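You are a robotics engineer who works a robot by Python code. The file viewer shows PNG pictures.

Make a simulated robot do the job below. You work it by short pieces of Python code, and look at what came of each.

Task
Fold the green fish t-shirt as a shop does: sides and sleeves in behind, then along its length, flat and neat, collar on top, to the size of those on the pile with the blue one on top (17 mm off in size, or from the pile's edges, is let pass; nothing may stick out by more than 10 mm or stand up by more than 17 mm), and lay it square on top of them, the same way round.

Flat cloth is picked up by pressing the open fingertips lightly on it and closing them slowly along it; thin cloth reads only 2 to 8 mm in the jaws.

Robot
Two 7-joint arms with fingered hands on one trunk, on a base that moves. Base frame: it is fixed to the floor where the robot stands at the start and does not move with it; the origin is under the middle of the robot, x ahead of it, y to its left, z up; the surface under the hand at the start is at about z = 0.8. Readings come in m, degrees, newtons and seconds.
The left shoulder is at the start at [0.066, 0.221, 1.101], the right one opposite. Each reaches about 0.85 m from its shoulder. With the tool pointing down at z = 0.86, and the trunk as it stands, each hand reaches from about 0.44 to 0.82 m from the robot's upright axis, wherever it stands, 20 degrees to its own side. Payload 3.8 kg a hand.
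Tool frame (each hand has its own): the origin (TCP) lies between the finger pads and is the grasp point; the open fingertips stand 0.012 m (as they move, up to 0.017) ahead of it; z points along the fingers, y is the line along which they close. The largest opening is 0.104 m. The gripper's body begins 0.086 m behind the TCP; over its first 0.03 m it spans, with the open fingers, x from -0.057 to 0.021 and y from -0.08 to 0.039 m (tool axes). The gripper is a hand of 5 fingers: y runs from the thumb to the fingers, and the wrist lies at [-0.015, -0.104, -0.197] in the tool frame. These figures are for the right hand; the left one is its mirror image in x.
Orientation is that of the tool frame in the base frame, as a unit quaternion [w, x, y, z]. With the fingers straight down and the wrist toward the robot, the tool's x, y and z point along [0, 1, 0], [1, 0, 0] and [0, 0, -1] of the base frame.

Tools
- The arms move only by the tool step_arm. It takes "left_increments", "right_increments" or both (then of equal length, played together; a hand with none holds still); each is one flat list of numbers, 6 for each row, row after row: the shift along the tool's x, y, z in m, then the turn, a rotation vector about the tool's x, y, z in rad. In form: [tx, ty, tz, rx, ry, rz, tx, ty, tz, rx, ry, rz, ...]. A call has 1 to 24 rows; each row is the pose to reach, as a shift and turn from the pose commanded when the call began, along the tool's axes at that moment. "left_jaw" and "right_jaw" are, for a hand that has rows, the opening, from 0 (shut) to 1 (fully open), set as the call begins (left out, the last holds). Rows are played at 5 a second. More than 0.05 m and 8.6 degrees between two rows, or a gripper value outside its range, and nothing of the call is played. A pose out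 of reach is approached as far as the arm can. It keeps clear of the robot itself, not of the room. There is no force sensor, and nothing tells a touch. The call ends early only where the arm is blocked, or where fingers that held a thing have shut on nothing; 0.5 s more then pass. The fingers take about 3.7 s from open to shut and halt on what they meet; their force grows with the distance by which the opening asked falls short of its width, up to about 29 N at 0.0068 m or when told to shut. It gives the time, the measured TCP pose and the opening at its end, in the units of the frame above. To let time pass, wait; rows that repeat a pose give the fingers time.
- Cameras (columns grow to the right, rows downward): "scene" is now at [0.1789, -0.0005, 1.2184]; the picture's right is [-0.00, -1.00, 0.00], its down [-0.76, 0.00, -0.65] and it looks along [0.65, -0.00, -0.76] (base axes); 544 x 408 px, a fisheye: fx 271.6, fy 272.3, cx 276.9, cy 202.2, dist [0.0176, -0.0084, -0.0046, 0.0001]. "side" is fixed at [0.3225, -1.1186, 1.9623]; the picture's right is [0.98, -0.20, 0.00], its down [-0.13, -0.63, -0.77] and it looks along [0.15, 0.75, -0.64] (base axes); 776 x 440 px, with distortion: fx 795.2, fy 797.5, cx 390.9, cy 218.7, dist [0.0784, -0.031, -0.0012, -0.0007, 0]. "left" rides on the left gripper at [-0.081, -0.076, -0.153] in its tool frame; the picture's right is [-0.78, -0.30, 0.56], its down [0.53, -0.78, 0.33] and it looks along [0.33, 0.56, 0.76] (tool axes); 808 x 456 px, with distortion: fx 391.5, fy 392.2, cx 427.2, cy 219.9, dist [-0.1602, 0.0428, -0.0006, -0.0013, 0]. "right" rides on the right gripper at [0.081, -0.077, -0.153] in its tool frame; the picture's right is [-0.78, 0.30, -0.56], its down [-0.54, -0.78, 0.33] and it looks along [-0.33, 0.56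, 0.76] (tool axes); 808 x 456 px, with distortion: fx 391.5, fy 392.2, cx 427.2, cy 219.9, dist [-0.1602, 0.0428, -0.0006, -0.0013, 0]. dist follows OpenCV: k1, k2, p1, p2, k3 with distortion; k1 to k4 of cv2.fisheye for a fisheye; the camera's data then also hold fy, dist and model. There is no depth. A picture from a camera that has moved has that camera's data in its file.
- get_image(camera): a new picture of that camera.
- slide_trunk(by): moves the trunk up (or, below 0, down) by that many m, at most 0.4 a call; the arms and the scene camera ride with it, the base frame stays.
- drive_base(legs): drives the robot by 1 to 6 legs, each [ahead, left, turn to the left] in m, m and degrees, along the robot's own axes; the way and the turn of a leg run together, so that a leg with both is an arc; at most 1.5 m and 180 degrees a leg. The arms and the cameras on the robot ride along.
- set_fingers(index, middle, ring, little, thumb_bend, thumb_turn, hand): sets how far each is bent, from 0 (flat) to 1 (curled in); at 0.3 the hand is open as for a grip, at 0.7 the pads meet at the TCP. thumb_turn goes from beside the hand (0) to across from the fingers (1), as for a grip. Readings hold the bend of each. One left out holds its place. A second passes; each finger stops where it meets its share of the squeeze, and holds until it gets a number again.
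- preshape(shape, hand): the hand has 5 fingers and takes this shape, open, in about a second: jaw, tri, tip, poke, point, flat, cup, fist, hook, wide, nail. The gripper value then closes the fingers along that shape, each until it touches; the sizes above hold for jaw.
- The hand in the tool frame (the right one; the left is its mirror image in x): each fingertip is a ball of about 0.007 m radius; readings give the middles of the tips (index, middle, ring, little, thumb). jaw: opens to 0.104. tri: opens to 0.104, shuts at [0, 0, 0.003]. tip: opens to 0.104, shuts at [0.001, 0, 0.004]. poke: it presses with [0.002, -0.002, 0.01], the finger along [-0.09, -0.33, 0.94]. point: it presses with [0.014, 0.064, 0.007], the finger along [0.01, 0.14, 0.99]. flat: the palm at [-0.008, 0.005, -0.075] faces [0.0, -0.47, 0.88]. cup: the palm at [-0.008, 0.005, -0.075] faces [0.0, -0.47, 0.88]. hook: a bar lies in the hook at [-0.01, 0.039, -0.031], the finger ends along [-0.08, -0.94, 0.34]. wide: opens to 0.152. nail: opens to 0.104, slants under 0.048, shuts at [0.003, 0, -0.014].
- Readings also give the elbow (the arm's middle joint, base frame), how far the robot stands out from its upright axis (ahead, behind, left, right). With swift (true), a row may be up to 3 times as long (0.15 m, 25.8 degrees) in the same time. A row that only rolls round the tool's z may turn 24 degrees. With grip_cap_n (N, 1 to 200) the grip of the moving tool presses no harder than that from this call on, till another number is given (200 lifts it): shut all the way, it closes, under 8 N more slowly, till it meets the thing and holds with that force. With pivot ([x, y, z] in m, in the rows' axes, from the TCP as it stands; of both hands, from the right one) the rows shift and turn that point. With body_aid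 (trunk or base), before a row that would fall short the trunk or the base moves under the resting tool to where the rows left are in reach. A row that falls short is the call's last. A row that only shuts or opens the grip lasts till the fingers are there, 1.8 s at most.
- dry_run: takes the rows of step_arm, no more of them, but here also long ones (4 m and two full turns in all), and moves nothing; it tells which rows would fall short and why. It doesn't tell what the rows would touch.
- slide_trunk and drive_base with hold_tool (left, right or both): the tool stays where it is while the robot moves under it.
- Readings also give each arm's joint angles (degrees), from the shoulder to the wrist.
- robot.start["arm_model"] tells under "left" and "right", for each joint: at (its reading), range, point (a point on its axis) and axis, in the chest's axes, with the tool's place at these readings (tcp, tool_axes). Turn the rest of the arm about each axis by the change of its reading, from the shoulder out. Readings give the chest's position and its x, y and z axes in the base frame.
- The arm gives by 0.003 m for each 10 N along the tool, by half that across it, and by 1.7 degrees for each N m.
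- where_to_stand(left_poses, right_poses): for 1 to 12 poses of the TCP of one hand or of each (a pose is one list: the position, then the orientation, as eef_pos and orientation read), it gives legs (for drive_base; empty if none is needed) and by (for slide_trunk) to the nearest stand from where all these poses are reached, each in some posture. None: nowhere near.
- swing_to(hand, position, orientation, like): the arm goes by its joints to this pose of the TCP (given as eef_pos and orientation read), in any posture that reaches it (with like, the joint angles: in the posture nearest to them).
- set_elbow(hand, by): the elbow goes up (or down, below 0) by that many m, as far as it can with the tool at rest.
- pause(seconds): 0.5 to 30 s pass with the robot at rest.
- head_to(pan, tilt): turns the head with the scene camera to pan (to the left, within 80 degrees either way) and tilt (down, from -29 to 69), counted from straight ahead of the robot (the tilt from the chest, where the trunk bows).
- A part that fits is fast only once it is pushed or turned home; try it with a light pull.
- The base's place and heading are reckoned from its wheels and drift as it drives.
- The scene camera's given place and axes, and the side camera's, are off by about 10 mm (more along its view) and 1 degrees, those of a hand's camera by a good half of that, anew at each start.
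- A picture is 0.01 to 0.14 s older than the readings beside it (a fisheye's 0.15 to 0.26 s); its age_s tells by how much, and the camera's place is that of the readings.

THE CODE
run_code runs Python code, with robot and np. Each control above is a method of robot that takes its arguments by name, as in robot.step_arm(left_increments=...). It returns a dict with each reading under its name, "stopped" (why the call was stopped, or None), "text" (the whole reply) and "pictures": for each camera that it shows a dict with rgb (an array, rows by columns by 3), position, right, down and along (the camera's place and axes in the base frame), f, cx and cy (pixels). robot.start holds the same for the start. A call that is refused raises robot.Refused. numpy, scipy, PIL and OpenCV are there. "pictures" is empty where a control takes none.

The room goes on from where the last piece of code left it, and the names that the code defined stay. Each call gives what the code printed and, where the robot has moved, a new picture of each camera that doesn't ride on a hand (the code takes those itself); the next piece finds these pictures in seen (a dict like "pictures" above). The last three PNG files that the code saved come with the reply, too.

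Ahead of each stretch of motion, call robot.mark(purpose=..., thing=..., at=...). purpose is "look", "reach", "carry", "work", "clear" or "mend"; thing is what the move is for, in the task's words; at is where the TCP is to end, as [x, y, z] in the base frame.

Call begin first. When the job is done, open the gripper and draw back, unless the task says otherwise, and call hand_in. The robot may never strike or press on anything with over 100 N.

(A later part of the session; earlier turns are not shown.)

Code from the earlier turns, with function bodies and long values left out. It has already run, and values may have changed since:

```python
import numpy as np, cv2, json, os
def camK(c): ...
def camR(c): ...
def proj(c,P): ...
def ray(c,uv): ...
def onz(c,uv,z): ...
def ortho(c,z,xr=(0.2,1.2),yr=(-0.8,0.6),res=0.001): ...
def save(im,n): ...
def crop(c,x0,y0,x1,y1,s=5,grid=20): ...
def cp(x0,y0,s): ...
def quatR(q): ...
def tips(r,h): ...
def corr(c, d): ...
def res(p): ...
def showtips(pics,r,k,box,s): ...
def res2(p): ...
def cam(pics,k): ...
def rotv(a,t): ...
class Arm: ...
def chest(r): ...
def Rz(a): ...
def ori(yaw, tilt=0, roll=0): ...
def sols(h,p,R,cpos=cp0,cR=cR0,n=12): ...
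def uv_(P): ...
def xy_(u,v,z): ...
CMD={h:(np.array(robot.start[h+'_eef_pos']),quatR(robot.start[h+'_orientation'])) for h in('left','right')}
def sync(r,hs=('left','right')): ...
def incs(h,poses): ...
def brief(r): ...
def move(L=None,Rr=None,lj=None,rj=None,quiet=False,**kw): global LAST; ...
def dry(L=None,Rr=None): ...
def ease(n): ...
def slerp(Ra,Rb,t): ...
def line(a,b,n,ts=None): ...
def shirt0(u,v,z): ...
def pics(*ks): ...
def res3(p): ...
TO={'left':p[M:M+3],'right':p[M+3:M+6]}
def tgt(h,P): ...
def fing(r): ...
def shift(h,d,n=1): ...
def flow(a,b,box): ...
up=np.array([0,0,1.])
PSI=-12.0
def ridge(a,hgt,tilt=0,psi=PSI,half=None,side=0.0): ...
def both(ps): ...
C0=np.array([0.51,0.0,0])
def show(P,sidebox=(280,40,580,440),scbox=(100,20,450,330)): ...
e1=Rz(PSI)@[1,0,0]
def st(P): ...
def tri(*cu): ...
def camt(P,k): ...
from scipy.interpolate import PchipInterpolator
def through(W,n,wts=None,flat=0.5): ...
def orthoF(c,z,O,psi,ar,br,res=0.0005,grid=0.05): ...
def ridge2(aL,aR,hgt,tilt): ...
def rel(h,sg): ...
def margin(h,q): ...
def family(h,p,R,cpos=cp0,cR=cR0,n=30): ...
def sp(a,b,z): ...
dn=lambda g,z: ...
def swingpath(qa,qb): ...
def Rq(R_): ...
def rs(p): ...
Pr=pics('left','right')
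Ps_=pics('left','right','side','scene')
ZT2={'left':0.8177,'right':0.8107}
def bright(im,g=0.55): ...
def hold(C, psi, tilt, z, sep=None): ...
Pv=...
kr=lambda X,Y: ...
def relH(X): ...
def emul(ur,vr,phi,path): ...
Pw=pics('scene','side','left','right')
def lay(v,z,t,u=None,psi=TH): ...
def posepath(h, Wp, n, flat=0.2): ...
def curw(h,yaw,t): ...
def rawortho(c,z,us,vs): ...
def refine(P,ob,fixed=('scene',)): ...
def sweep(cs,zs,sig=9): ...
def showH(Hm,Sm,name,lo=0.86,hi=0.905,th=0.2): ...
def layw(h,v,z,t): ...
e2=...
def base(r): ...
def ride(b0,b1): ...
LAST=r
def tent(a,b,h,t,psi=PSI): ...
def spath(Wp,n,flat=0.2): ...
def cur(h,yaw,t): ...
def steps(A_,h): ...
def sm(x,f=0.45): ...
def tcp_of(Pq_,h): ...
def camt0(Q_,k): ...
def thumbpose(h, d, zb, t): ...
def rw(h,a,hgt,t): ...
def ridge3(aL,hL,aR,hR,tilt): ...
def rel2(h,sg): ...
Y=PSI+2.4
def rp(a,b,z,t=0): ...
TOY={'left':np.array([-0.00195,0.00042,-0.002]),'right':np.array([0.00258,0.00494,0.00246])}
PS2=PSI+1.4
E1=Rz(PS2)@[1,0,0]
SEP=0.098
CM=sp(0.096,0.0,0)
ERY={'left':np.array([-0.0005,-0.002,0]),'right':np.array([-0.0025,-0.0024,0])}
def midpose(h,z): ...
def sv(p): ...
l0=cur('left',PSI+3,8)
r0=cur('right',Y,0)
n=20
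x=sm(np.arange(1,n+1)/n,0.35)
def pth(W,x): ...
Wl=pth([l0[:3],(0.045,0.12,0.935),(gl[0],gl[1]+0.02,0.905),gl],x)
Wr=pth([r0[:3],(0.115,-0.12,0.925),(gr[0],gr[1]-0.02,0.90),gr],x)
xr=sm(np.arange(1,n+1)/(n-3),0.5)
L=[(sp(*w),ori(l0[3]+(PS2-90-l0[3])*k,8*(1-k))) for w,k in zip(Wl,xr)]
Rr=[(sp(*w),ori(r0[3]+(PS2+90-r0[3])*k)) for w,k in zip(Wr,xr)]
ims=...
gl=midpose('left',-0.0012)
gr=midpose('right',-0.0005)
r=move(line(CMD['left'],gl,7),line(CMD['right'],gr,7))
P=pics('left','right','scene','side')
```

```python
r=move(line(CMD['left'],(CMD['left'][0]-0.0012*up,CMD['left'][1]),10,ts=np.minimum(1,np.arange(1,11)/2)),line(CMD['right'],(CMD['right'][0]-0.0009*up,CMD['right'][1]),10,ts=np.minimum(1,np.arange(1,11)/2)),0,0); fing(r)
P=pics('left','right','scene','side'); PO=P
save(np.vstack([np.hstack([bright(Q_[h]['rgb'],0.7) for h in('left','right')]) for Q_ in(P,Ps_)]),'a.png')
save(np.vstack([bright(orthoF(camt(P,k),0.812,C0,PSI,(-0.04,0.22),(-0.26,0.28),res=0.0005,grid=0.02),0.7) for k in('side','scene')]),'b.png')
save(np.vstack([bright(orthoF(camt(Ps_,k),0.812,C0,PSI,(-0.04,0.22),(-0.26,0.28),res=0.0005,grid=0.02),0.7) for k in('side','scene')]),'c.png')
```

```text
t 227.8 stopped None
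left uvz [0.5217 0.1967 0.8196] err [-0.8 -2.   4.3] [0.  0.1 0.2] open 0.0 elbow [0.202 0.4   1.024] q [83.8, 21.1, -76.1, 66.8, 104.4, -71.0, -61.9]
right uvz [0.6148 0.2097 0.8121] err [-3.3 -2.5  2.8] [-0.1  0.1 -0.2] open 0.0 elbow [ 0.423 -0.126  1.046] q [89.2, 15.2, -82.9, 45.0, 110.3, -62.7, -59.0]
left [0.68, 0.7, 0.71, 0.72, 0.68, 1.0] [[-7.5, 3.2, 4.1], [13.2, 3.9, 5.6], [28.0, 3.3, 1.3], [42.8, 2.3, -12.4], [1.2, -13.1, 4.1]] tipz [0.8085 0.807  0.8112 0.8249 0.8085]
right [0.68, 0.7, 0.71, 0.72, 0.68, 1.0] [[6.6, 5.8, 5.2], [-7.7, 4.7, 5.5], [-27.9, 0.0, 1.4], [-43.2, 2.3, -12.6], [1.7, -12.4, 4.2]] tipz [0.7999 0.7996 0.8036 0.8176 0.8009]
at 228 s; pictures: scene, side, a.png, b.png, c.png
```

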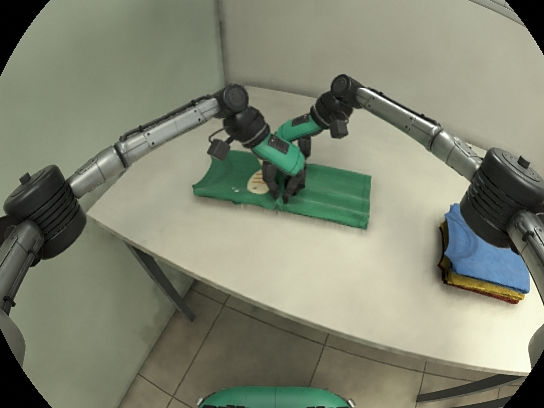

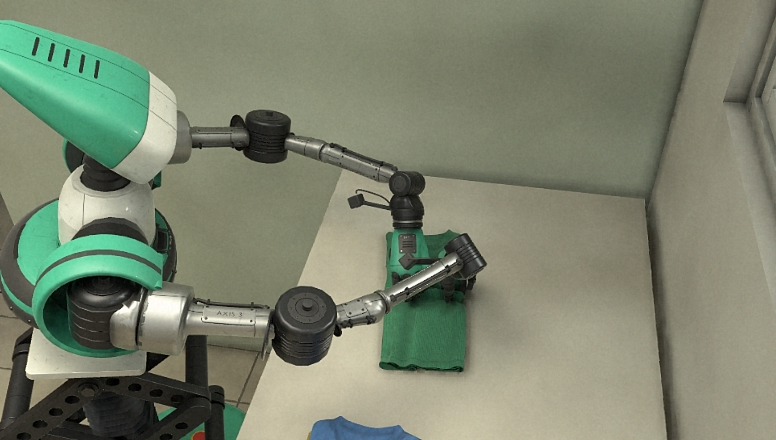

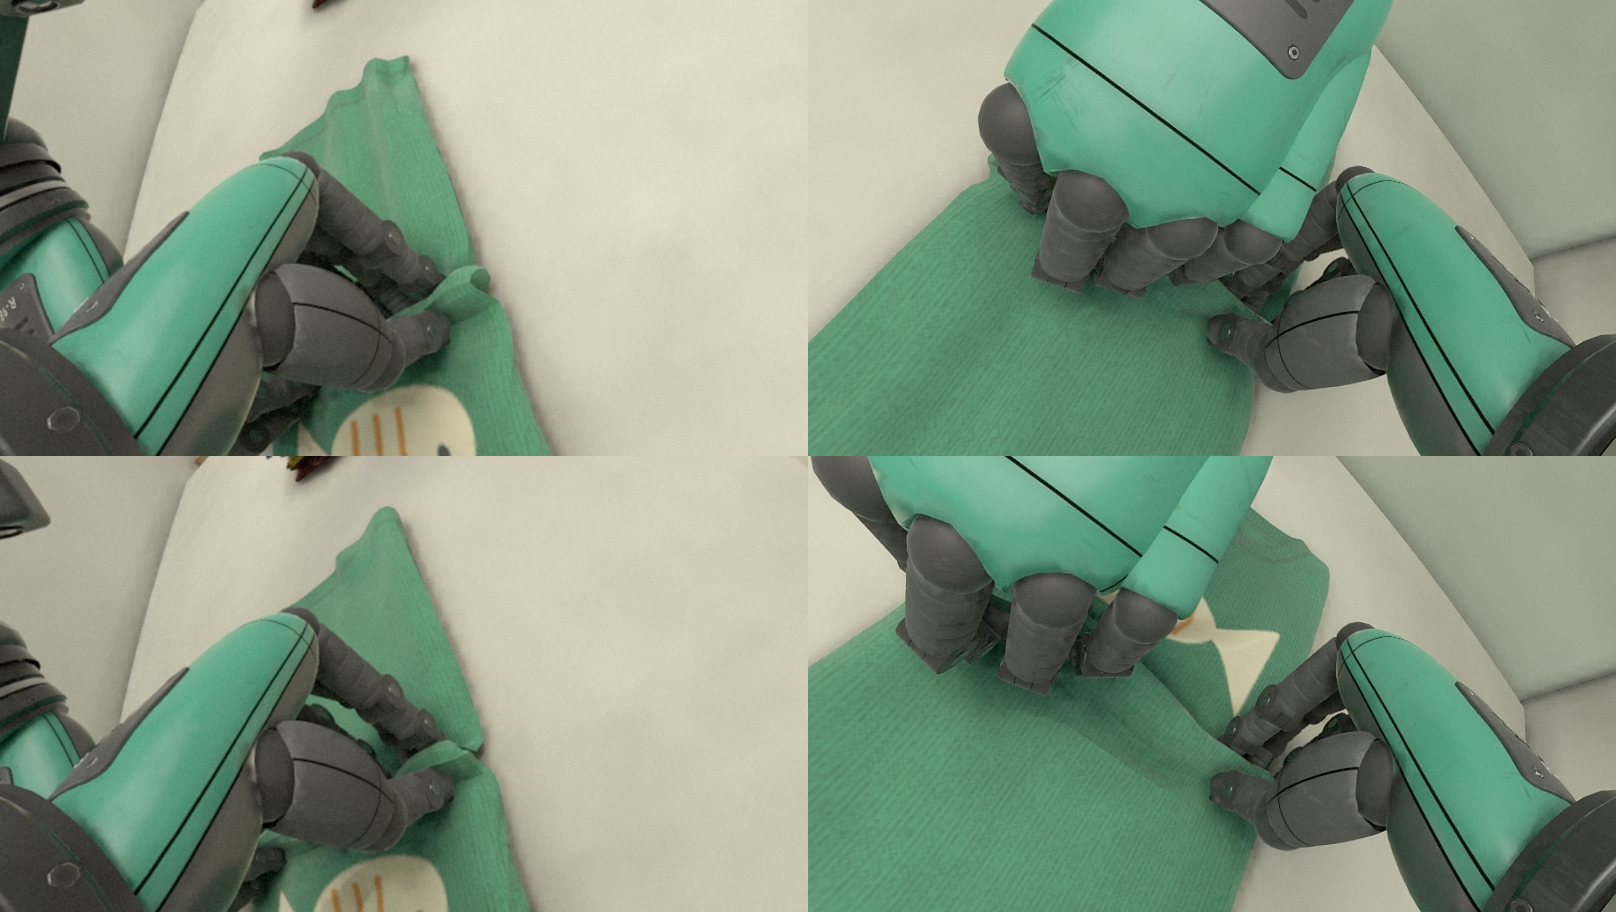

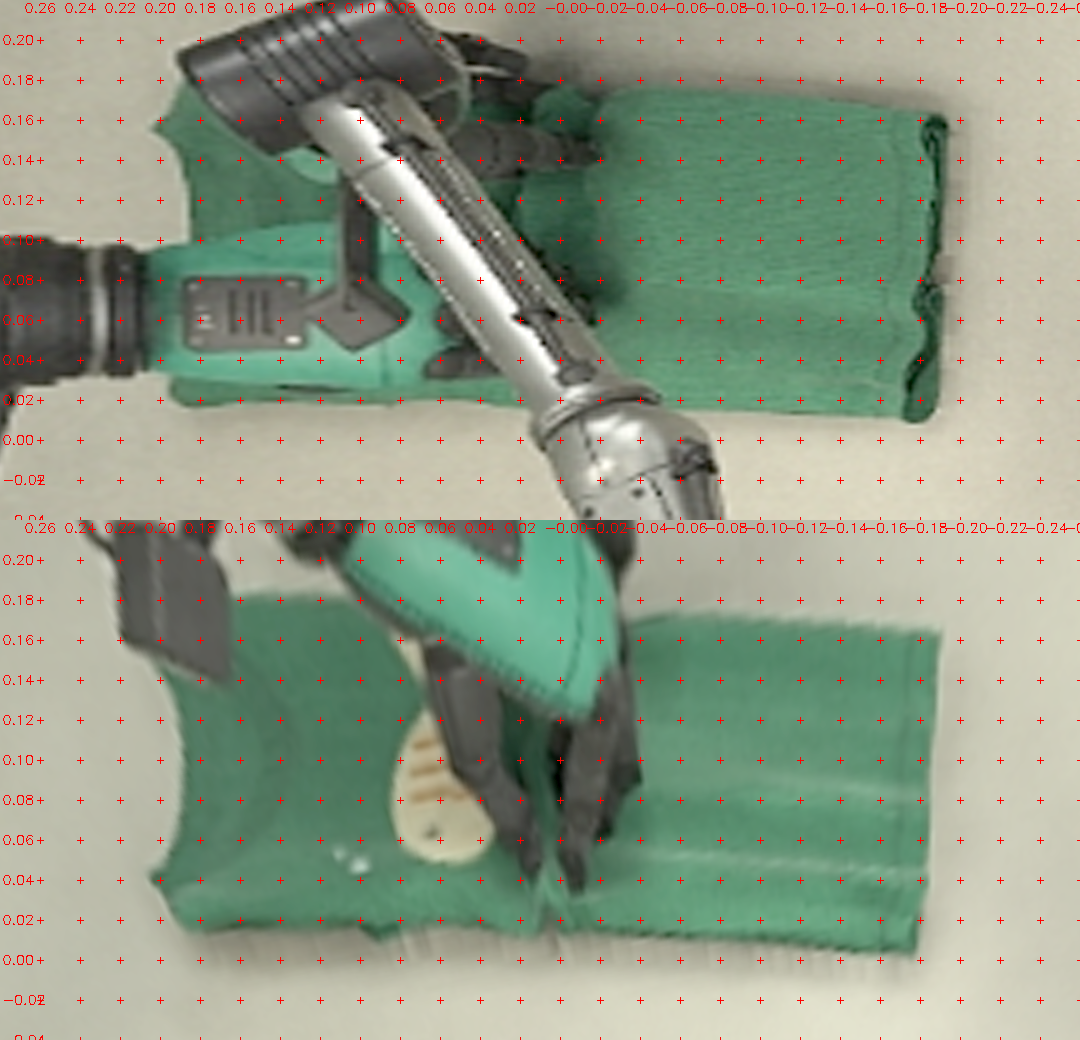

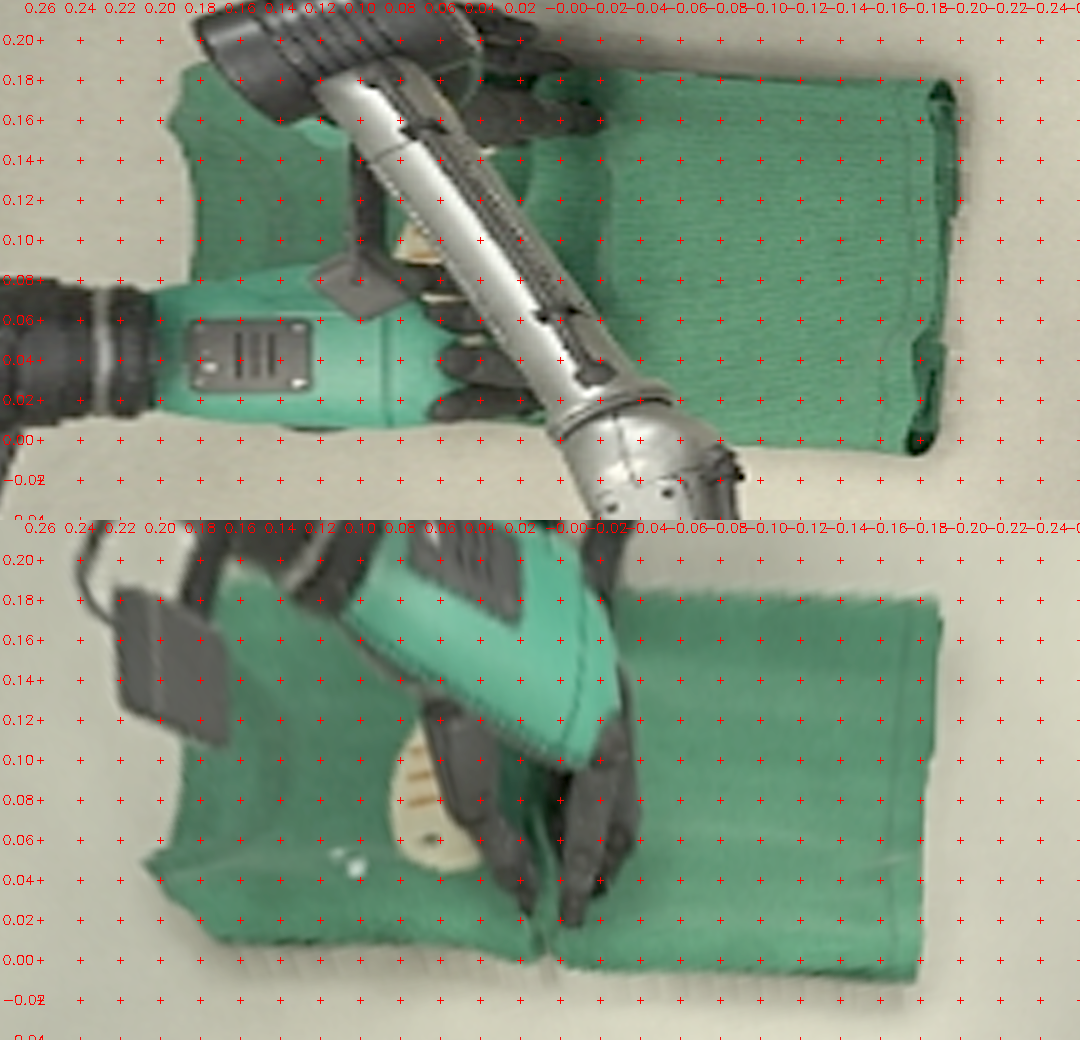

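```python
SEP=0.101; cm=st((CMD['left'][0]+TO['left']+CMD['right'][0]+TO['right'])/2); print(cm)
W=[(cm[0],cm[1],0.0,0,PS2),(cm[0]-0.001,cm[1]+0.003,0.06,0,PS2),(cm[0]-0.006,cm[1]+0.006,0.15,0,PS2),(0.075,0.0,0.225,2,PS2),(0.04,-0.025,0.30,8,PSI+1.9)]
T_=through(W,22,wts=3,flat=0.3); L,Rr=both([tent(*w) for w in T_])
# blend from the pinch pose into the holding pose
o0=tent(*W[0]); dl=CMD['left'][0]-o0[0][0]; dr=CMD['right'][0]-o0[1][0]; print(dl,dr)
L=[(p+dl*max(0,1-w[2]/0.05),R_) for (p,R_),w in zip(L,T_)]; Rr=[(p+dr*max(0,1-w[2]/0.05),R_) for (p,R_),w in zip(Rr,T_)]
d=dry(L,Rr)
if 'short' not in d['text']:
    robot.mark(purpose="work",thing="green fish t-shirt: fold it along its length",at=[float(x) for x in (L[-1][0]+Rr[-1][0])/2])
    r=move(L,Rr); fing(r)
    P=pics('scene','side','left','right'); PP=P
    save(np.vstack([np.hstack([bright(Q_[h]['rgb'],0.7) for h in('left','right')]) for Q_ in(P,Pv)]),'a.png')
    save(np.hstack([crop(bright(Q_['side']['rgb'],0.6),320,130,480,290,5) for Q_ in(P,Pv)]),'b.png')
    save(np.hstack([crop(bright(Q_['scene']['rgb'],0.6),220,30,360,230,5) for Q_ in(P,Pv)]),'c.png')
```

```text
[0.097  0.0025 0.0125]
[ 0.00130426  0.00390982 -0.0024    ] [-0.00130011 -0.00398474 -0.0014    ]
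every row is in reach
left fingertips at the last pose, as now bent (base frame): [[0.488, -0.033, 1.114], [0.507, -0.037, 1.113], [0.522, -0.039, 1.116], [0.537, -0.042, 1.13], [0.498, -0.018, 1.117]]
right fingertips at the last pose, as now bent (base frame): [[0.584, -0.038, 1.107], [0.598, -0.041, 1.107], [0.618, -0.05, 1.11], [0.633, -0.052, 1.124], [0.586, -0.056, 1.106]]
t 232.6 stopped None
left uvz [0.4713 0.1549 1.1186] err [-0.3 -2.8  1.5] [-0.1 -0.1 -0.1] open 0.0 elbow [0.216 0.38  1.179] q [114.7, 16.1, -69.7, 70.1, 114.0, -94.3, -37.4]
right uvz [0.565  0.1774 1.1112] err [-1.3 -3.2 -0.1] [0.  0.7 0.1] open 0.0 elbow [ 0.429 -0.19   1.162] q [112.3, 27.7, -73.8, 63.9, 119.2, -79.2, -38.8]
left [0.69, 0.7, 0.71, 0.72, 0.68, 1.0] [[-7.5, 3.2, 4.1], [13.2, 3.9, 5.6], [28.2, 2.4, 2.0], [42.8, 2.3, -12.4], [1.2, -13.1, 4.1]] tipz [1.1071 1.1055 1.1093 1.1236 1.1094]
right [0.67, 0.7, 0.71, 0.72, 0.68, 1.0] [[6.6, 5.8, 5.2], [-7.7, 4.7, 5.5], [-27.9, 0.0, 1.4], [-43.2, 2.3, -12.6], [1.8, -11.7, 3.5]] tipz [1.0999 1.0993 1.1025 1.1165 1.0992]
at 235 s; pictures: scene, side, a.png, b.png, c.png
```

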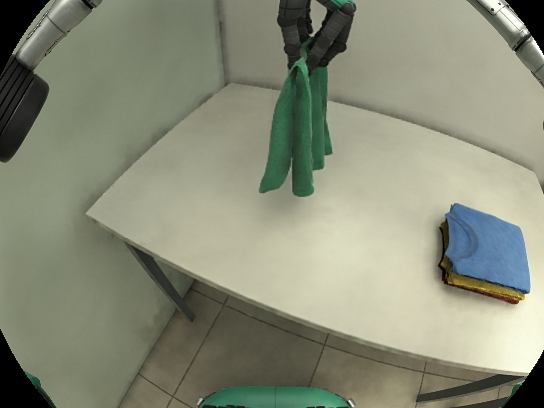

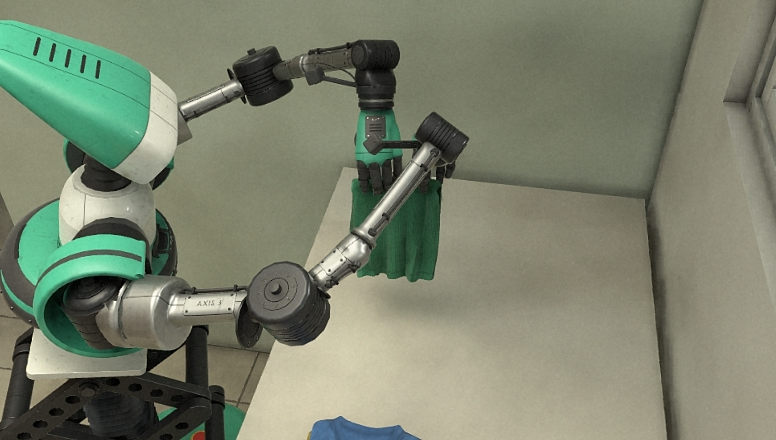

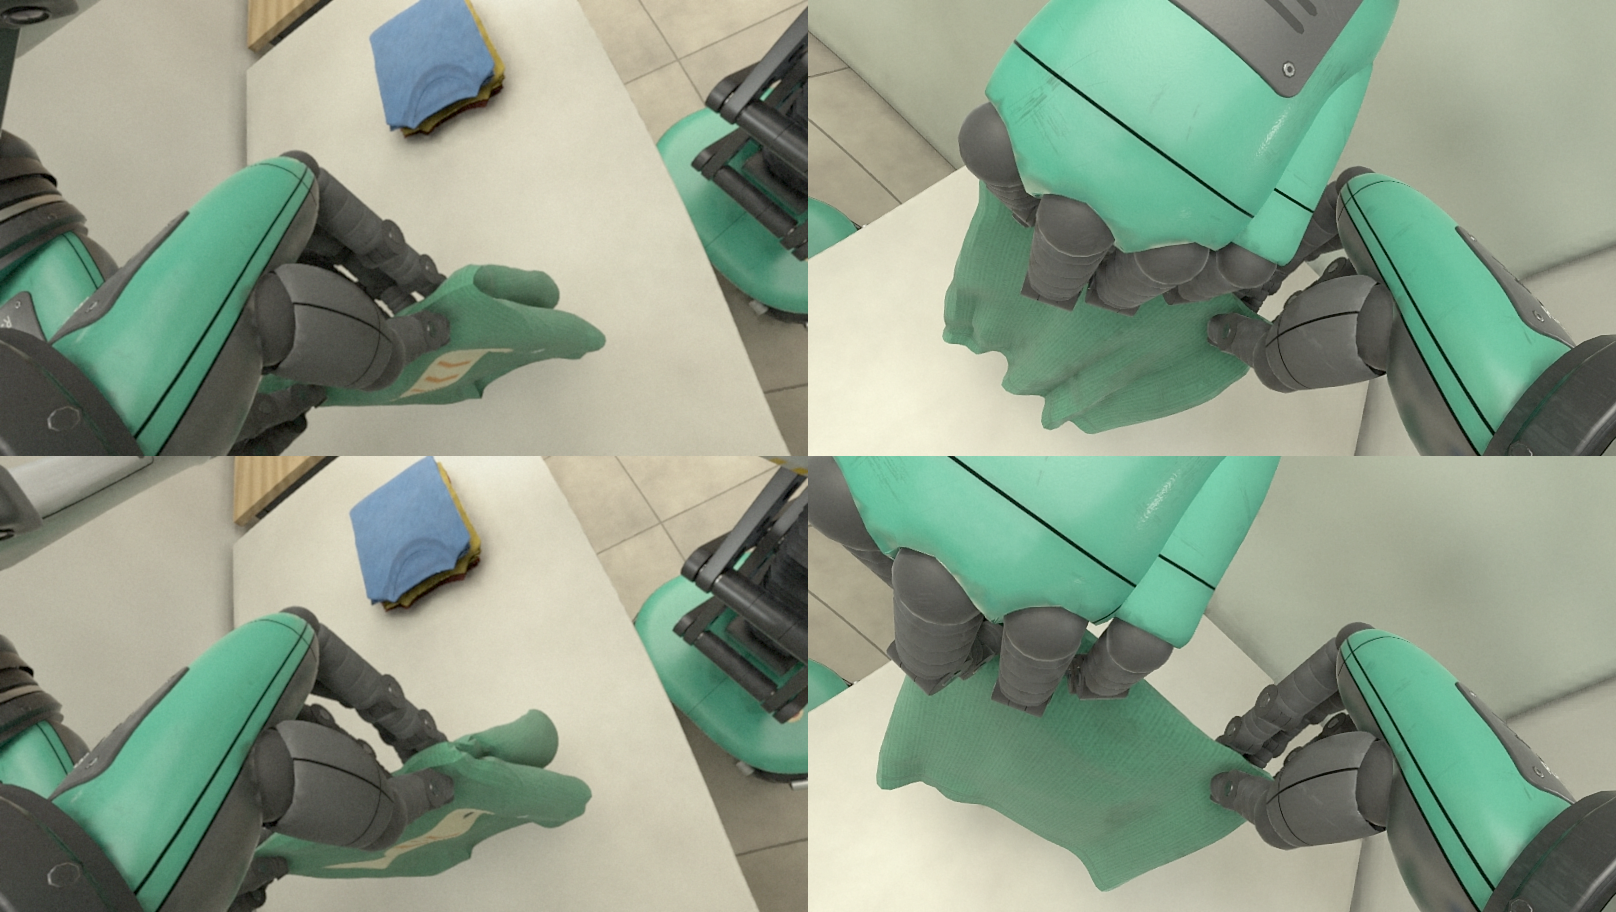

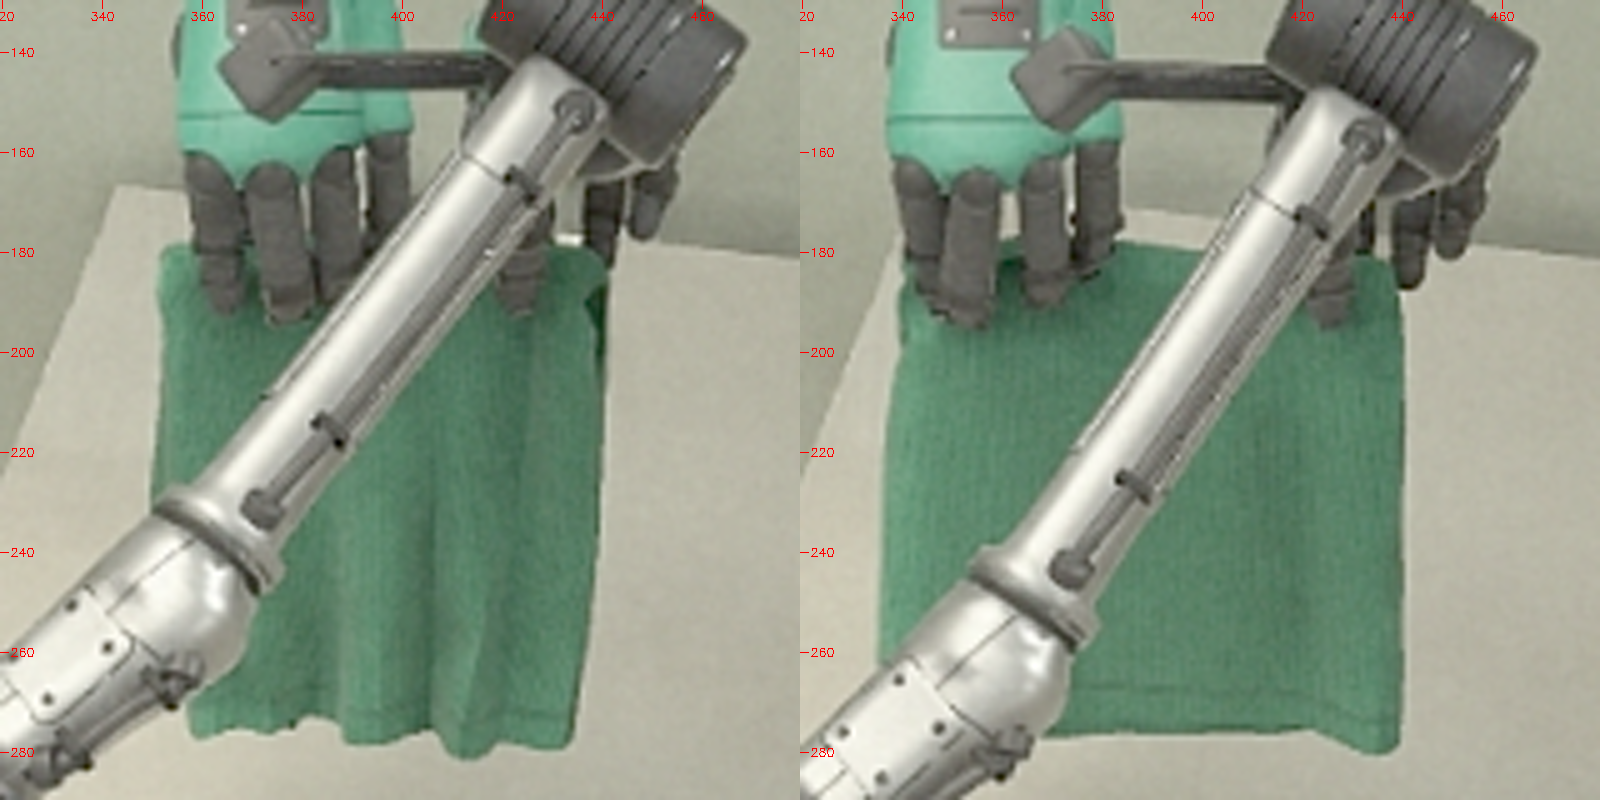

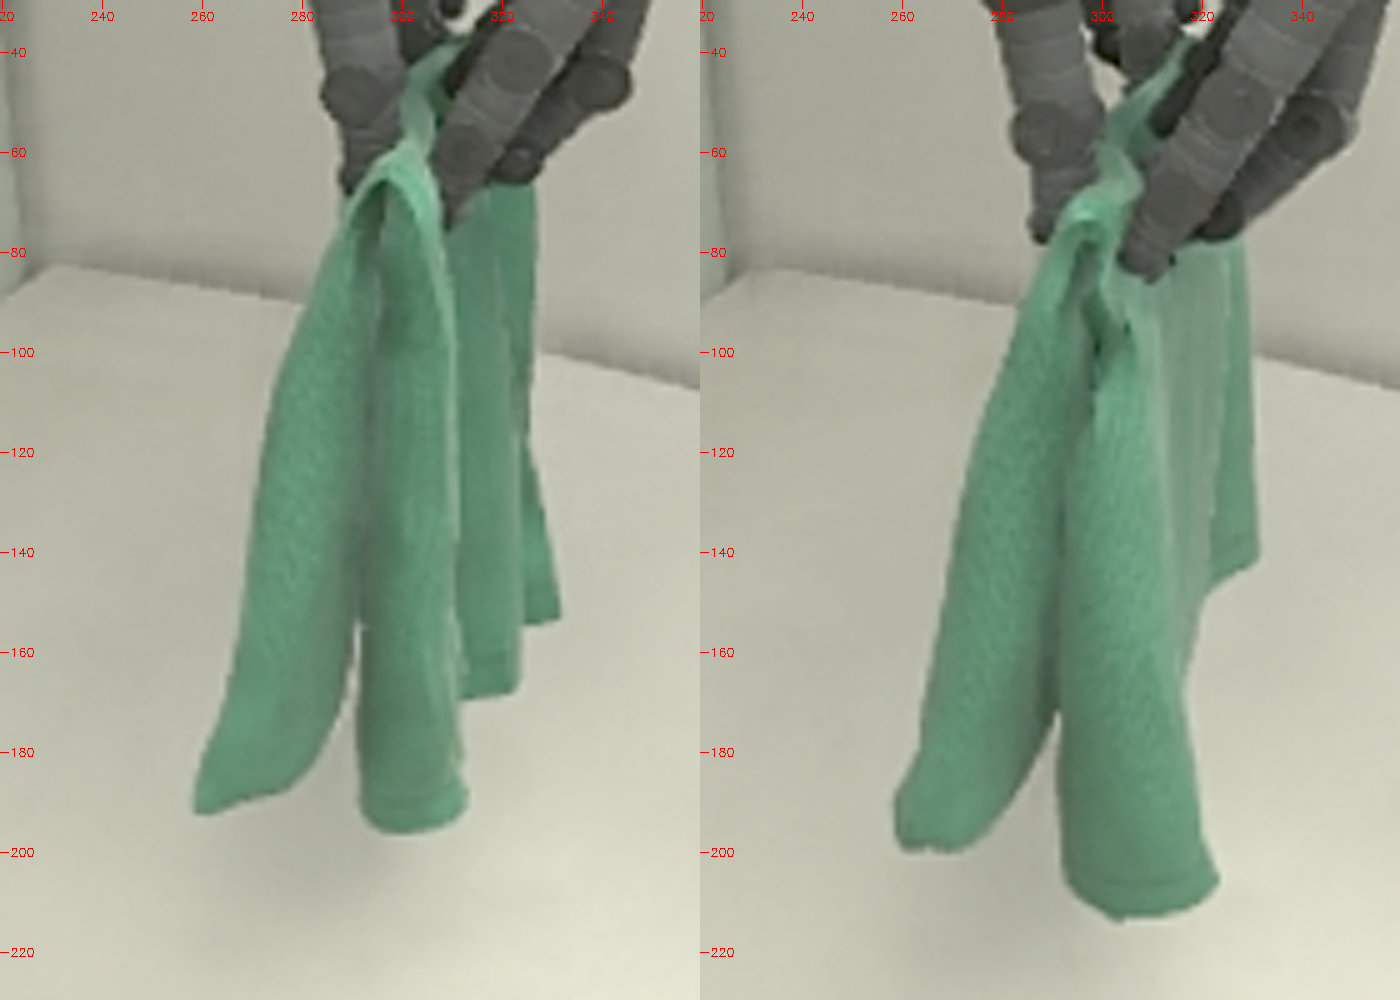

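```python
def vert(c,O,psi,ar,zr,res=0.0004,grid=0.02):
    E1_=Rz(psi)@[1,0,0]; As=np.arange(ar[0],ar[1],res); Zs=np.arange(zr[1],zr[0],-res)
    X=np.asarray(O)+As[None,:,None]*E1_+Zs[:,None,None]*up; uv=proj(c,X).astype(np.float32)
    im=np.ascontiguousarray(bright(cv2.remap(c['rgb'],uv[...,0],uv[...,1],cv2.INTER_CUBIC),0.65))
    for z in np.arange(np.ceil(zr[0]/grid)*grid,zr[1],grid):
        r_=int(round((zr[1]-z)/res)); cv2.putText(im,f'{z:.2f}',(2,r_+4),0,0.4,(255,0,0),1)
        for a in np.arange(np.ceil(ar[0]/grid)*grid,ar[1],grid): cv2.drawMarker(im,(int(round((a-ar[0])/res)),r_),(255,0,0),cv2.MARKER_CROSS,5,1)
    for a in np.arange(np.ceil(ar[0]/grid)*grid,ar[1],grid): cv2.putText(im,f'{a:.2f}',(int(round((a-ar[0])/res))-16,12),0,0.4,(255,0,0),1)
    return im
def hc(Q_): 
    a,b=[tcp_of(Q_,h)[0]+TO[h] for h in('left','right')]; return (a+b)/2
rows=[]
for Q_,ps in((P,PSI+1.9),(Pv,PSI)):
    O=hc(Q_); E2=Rz(ps)@[0,1,0]
    rows.append(np.hstack([vert(camt(Q_,'side'),O-0.012*E2,ps,(-0.12,0.12),(-0.24,0.03)),vert(camt(Q_,'right'),O-0.012*E2,ps,(-0.12,0.12),(-0.24,0.03)),vert(camt(Q_,'left'),O+0.035*E2,ps,(-0.12,0.12),(-0.24,0.03))]))
save(np.vstack(rows),'a.png')
save(np.vstack([crop(bright(P['left']['rgb'],0.6),300,240,630,420,4),crop(bright(P['right']['rgb'],0.6),120,240,450,440,4)]),'b.png')
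```

```text
at 235 s; pictures: a.png, b.png
```

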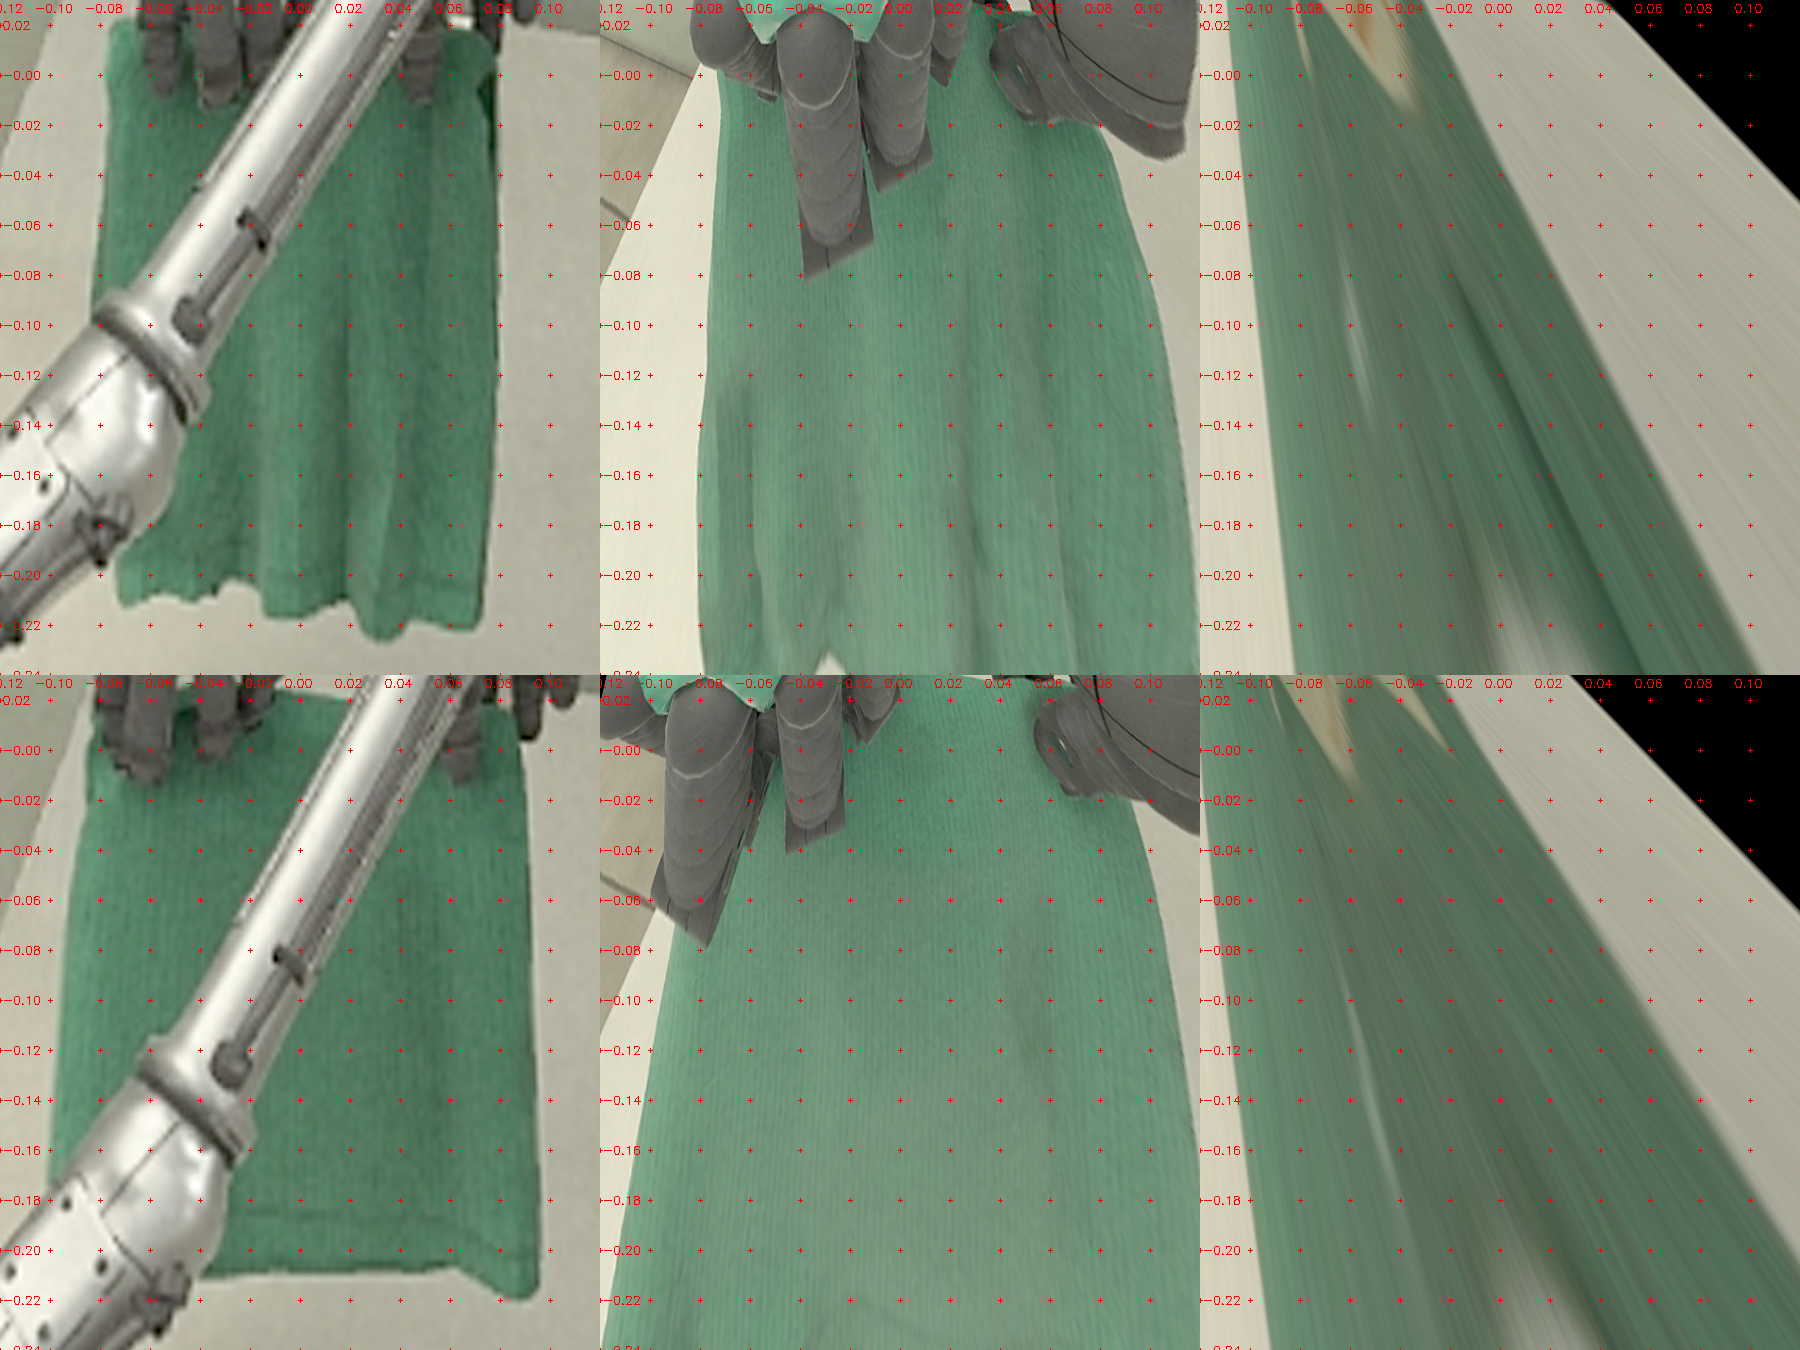

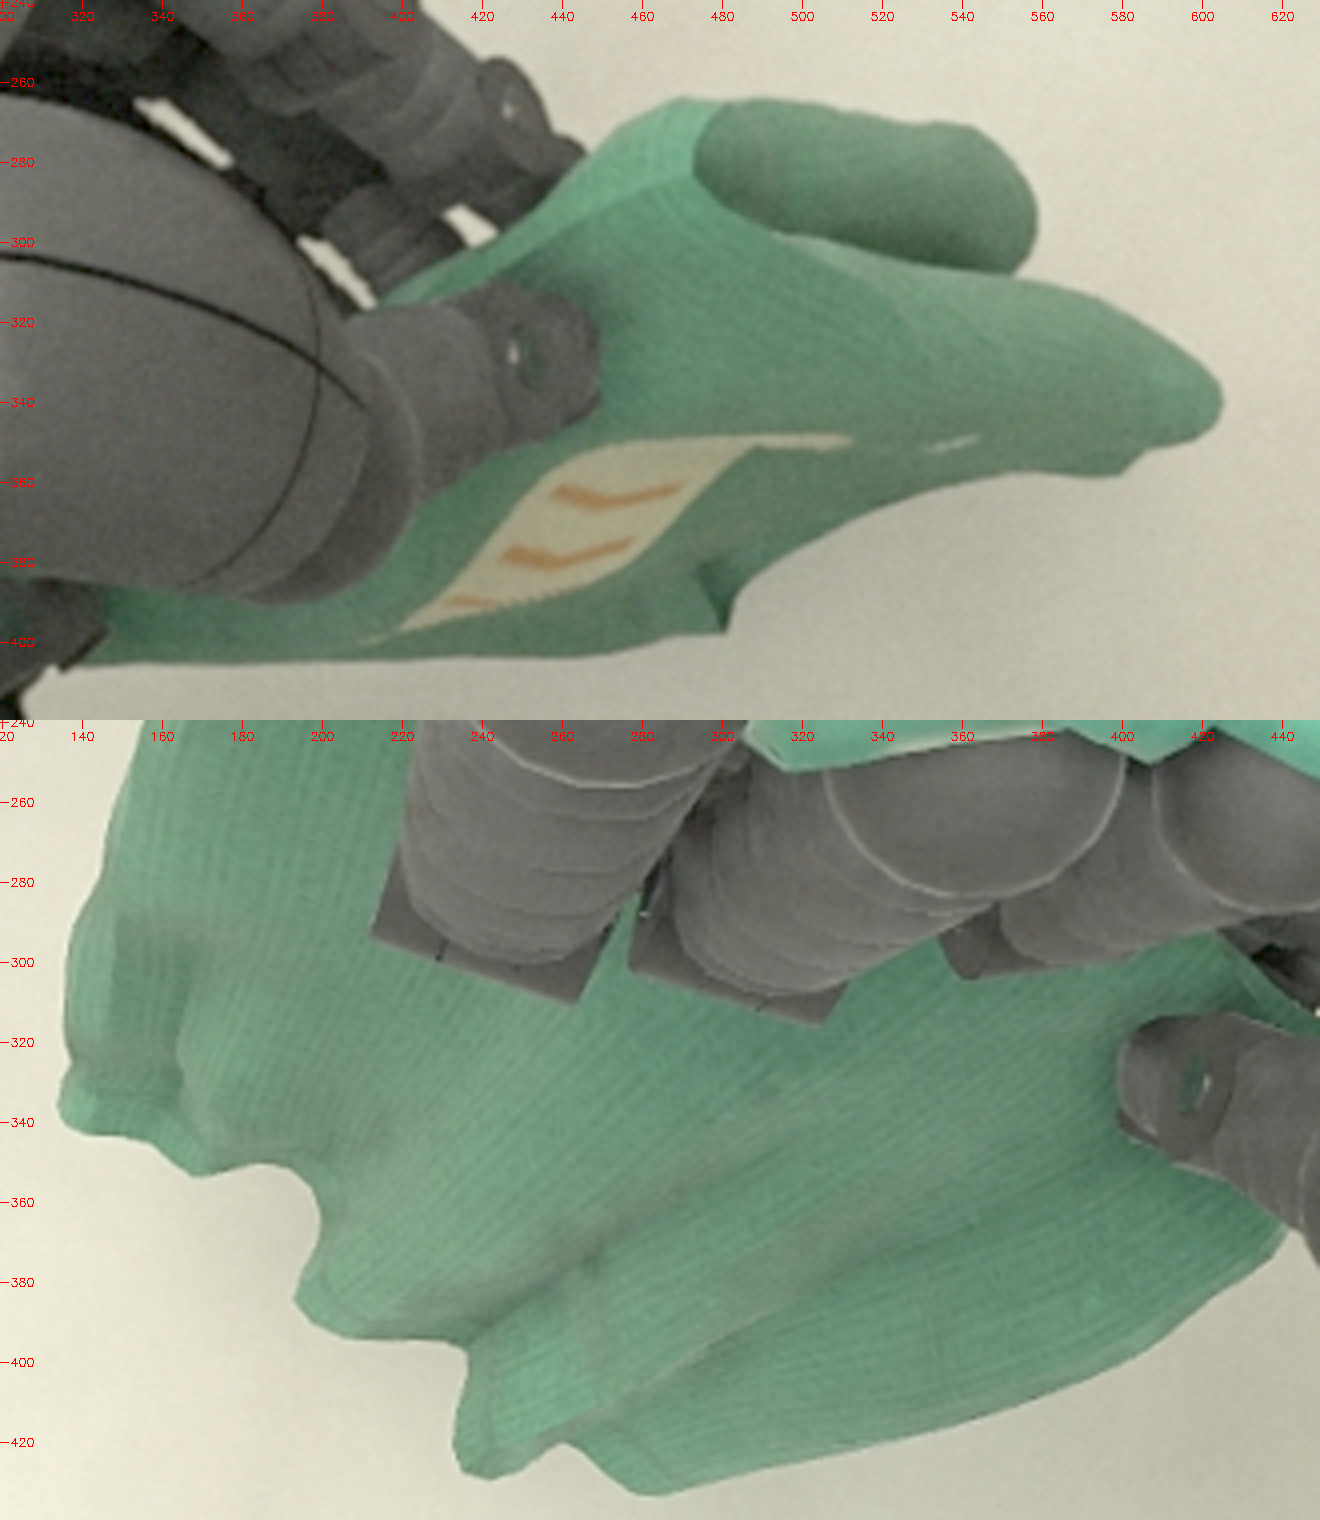

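```python
b0=base(LAST); err0={h:np.array(LAST[h+'_eef_pos'])-CMD[h][0] for h in CMD}; q0={h:LAST[h+'_joint angles'] for h in CMD}
robot.mark(purpose="carry",thing="green fish t-shirt: to the pile with the blue one on top",at=[float(x) for x in xy_(0.53,-0.24,1.115)])
r=robot.drive_base(legs=[[-0.099,-0.311,-11.6]]); LAST=r; b1=base(r); print(b0,b1); ride(b0,b1); brief(r); print(q0)
for h in CMD: CMD[h]=(np.array(r[h+'_eef_pos'])-Rz(b1[2]-b0[2])@err0[h],CMD[h][1])
P=pics('scene','side','left','right'); PQ=P
save(np.vstack([np.hstack([bright(Q_[h]['rgb'],0.7) for h in('left','right')]) for Q_ in(P,Pw)]),'a.png')
save(np.hstack([crop(bright(Q_['scene']['rgb'],0.6),210,30,370,260,5) for Q_ in(P,Pw)]),'c.png')
print(TO,[uv_(CMD[h][0]+TO[h]) for h in CMD])
```

```text
[-0.0052 -0.0006 -0.2   ] [ -0.1332  -0.2998 -11.7   ]
t 238.3 stopped None
left uvz [ 0.4833 -0.268   1.1193] err [-2.7 -1.3  2.2] [ 0.2 -0.  -0.2] open 0.0 elbow [0.279 0.002 1.179] q [114.8, 15.9, -69.7, 69.7, 114.1, -94.6, -37.5]
right uvz [ 0.5799 -0.2654  1.1116] err [-4.  -2.4  0.3] [0.  0.4 0. ] open 0.0 elbow [ 0.372 -0.598  1.162] q [112.3, 27.9, -73.7, 64.3, 118.9, -78.9, -38.9]
{'left': [114.7, 16.1, -69.7, 70.1, 114.0, -94.3, -37.4], 'right': [112.3, 27.7, -73.8, 63.9, 119.2, -79.2, -38.8]}
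{'left': array([-0.00182712,  0.00080034, -0.002     ]), 'right': array([0.00351308, 0.00432646, 0.00246   ])} [array([ 0.48109579, -0.26514851,  1.11577372]), array([ 0.58227329, -0.2566707 ,  1.11418628])]
at 240 s; pictures: scene, side, a.png, c.png
```

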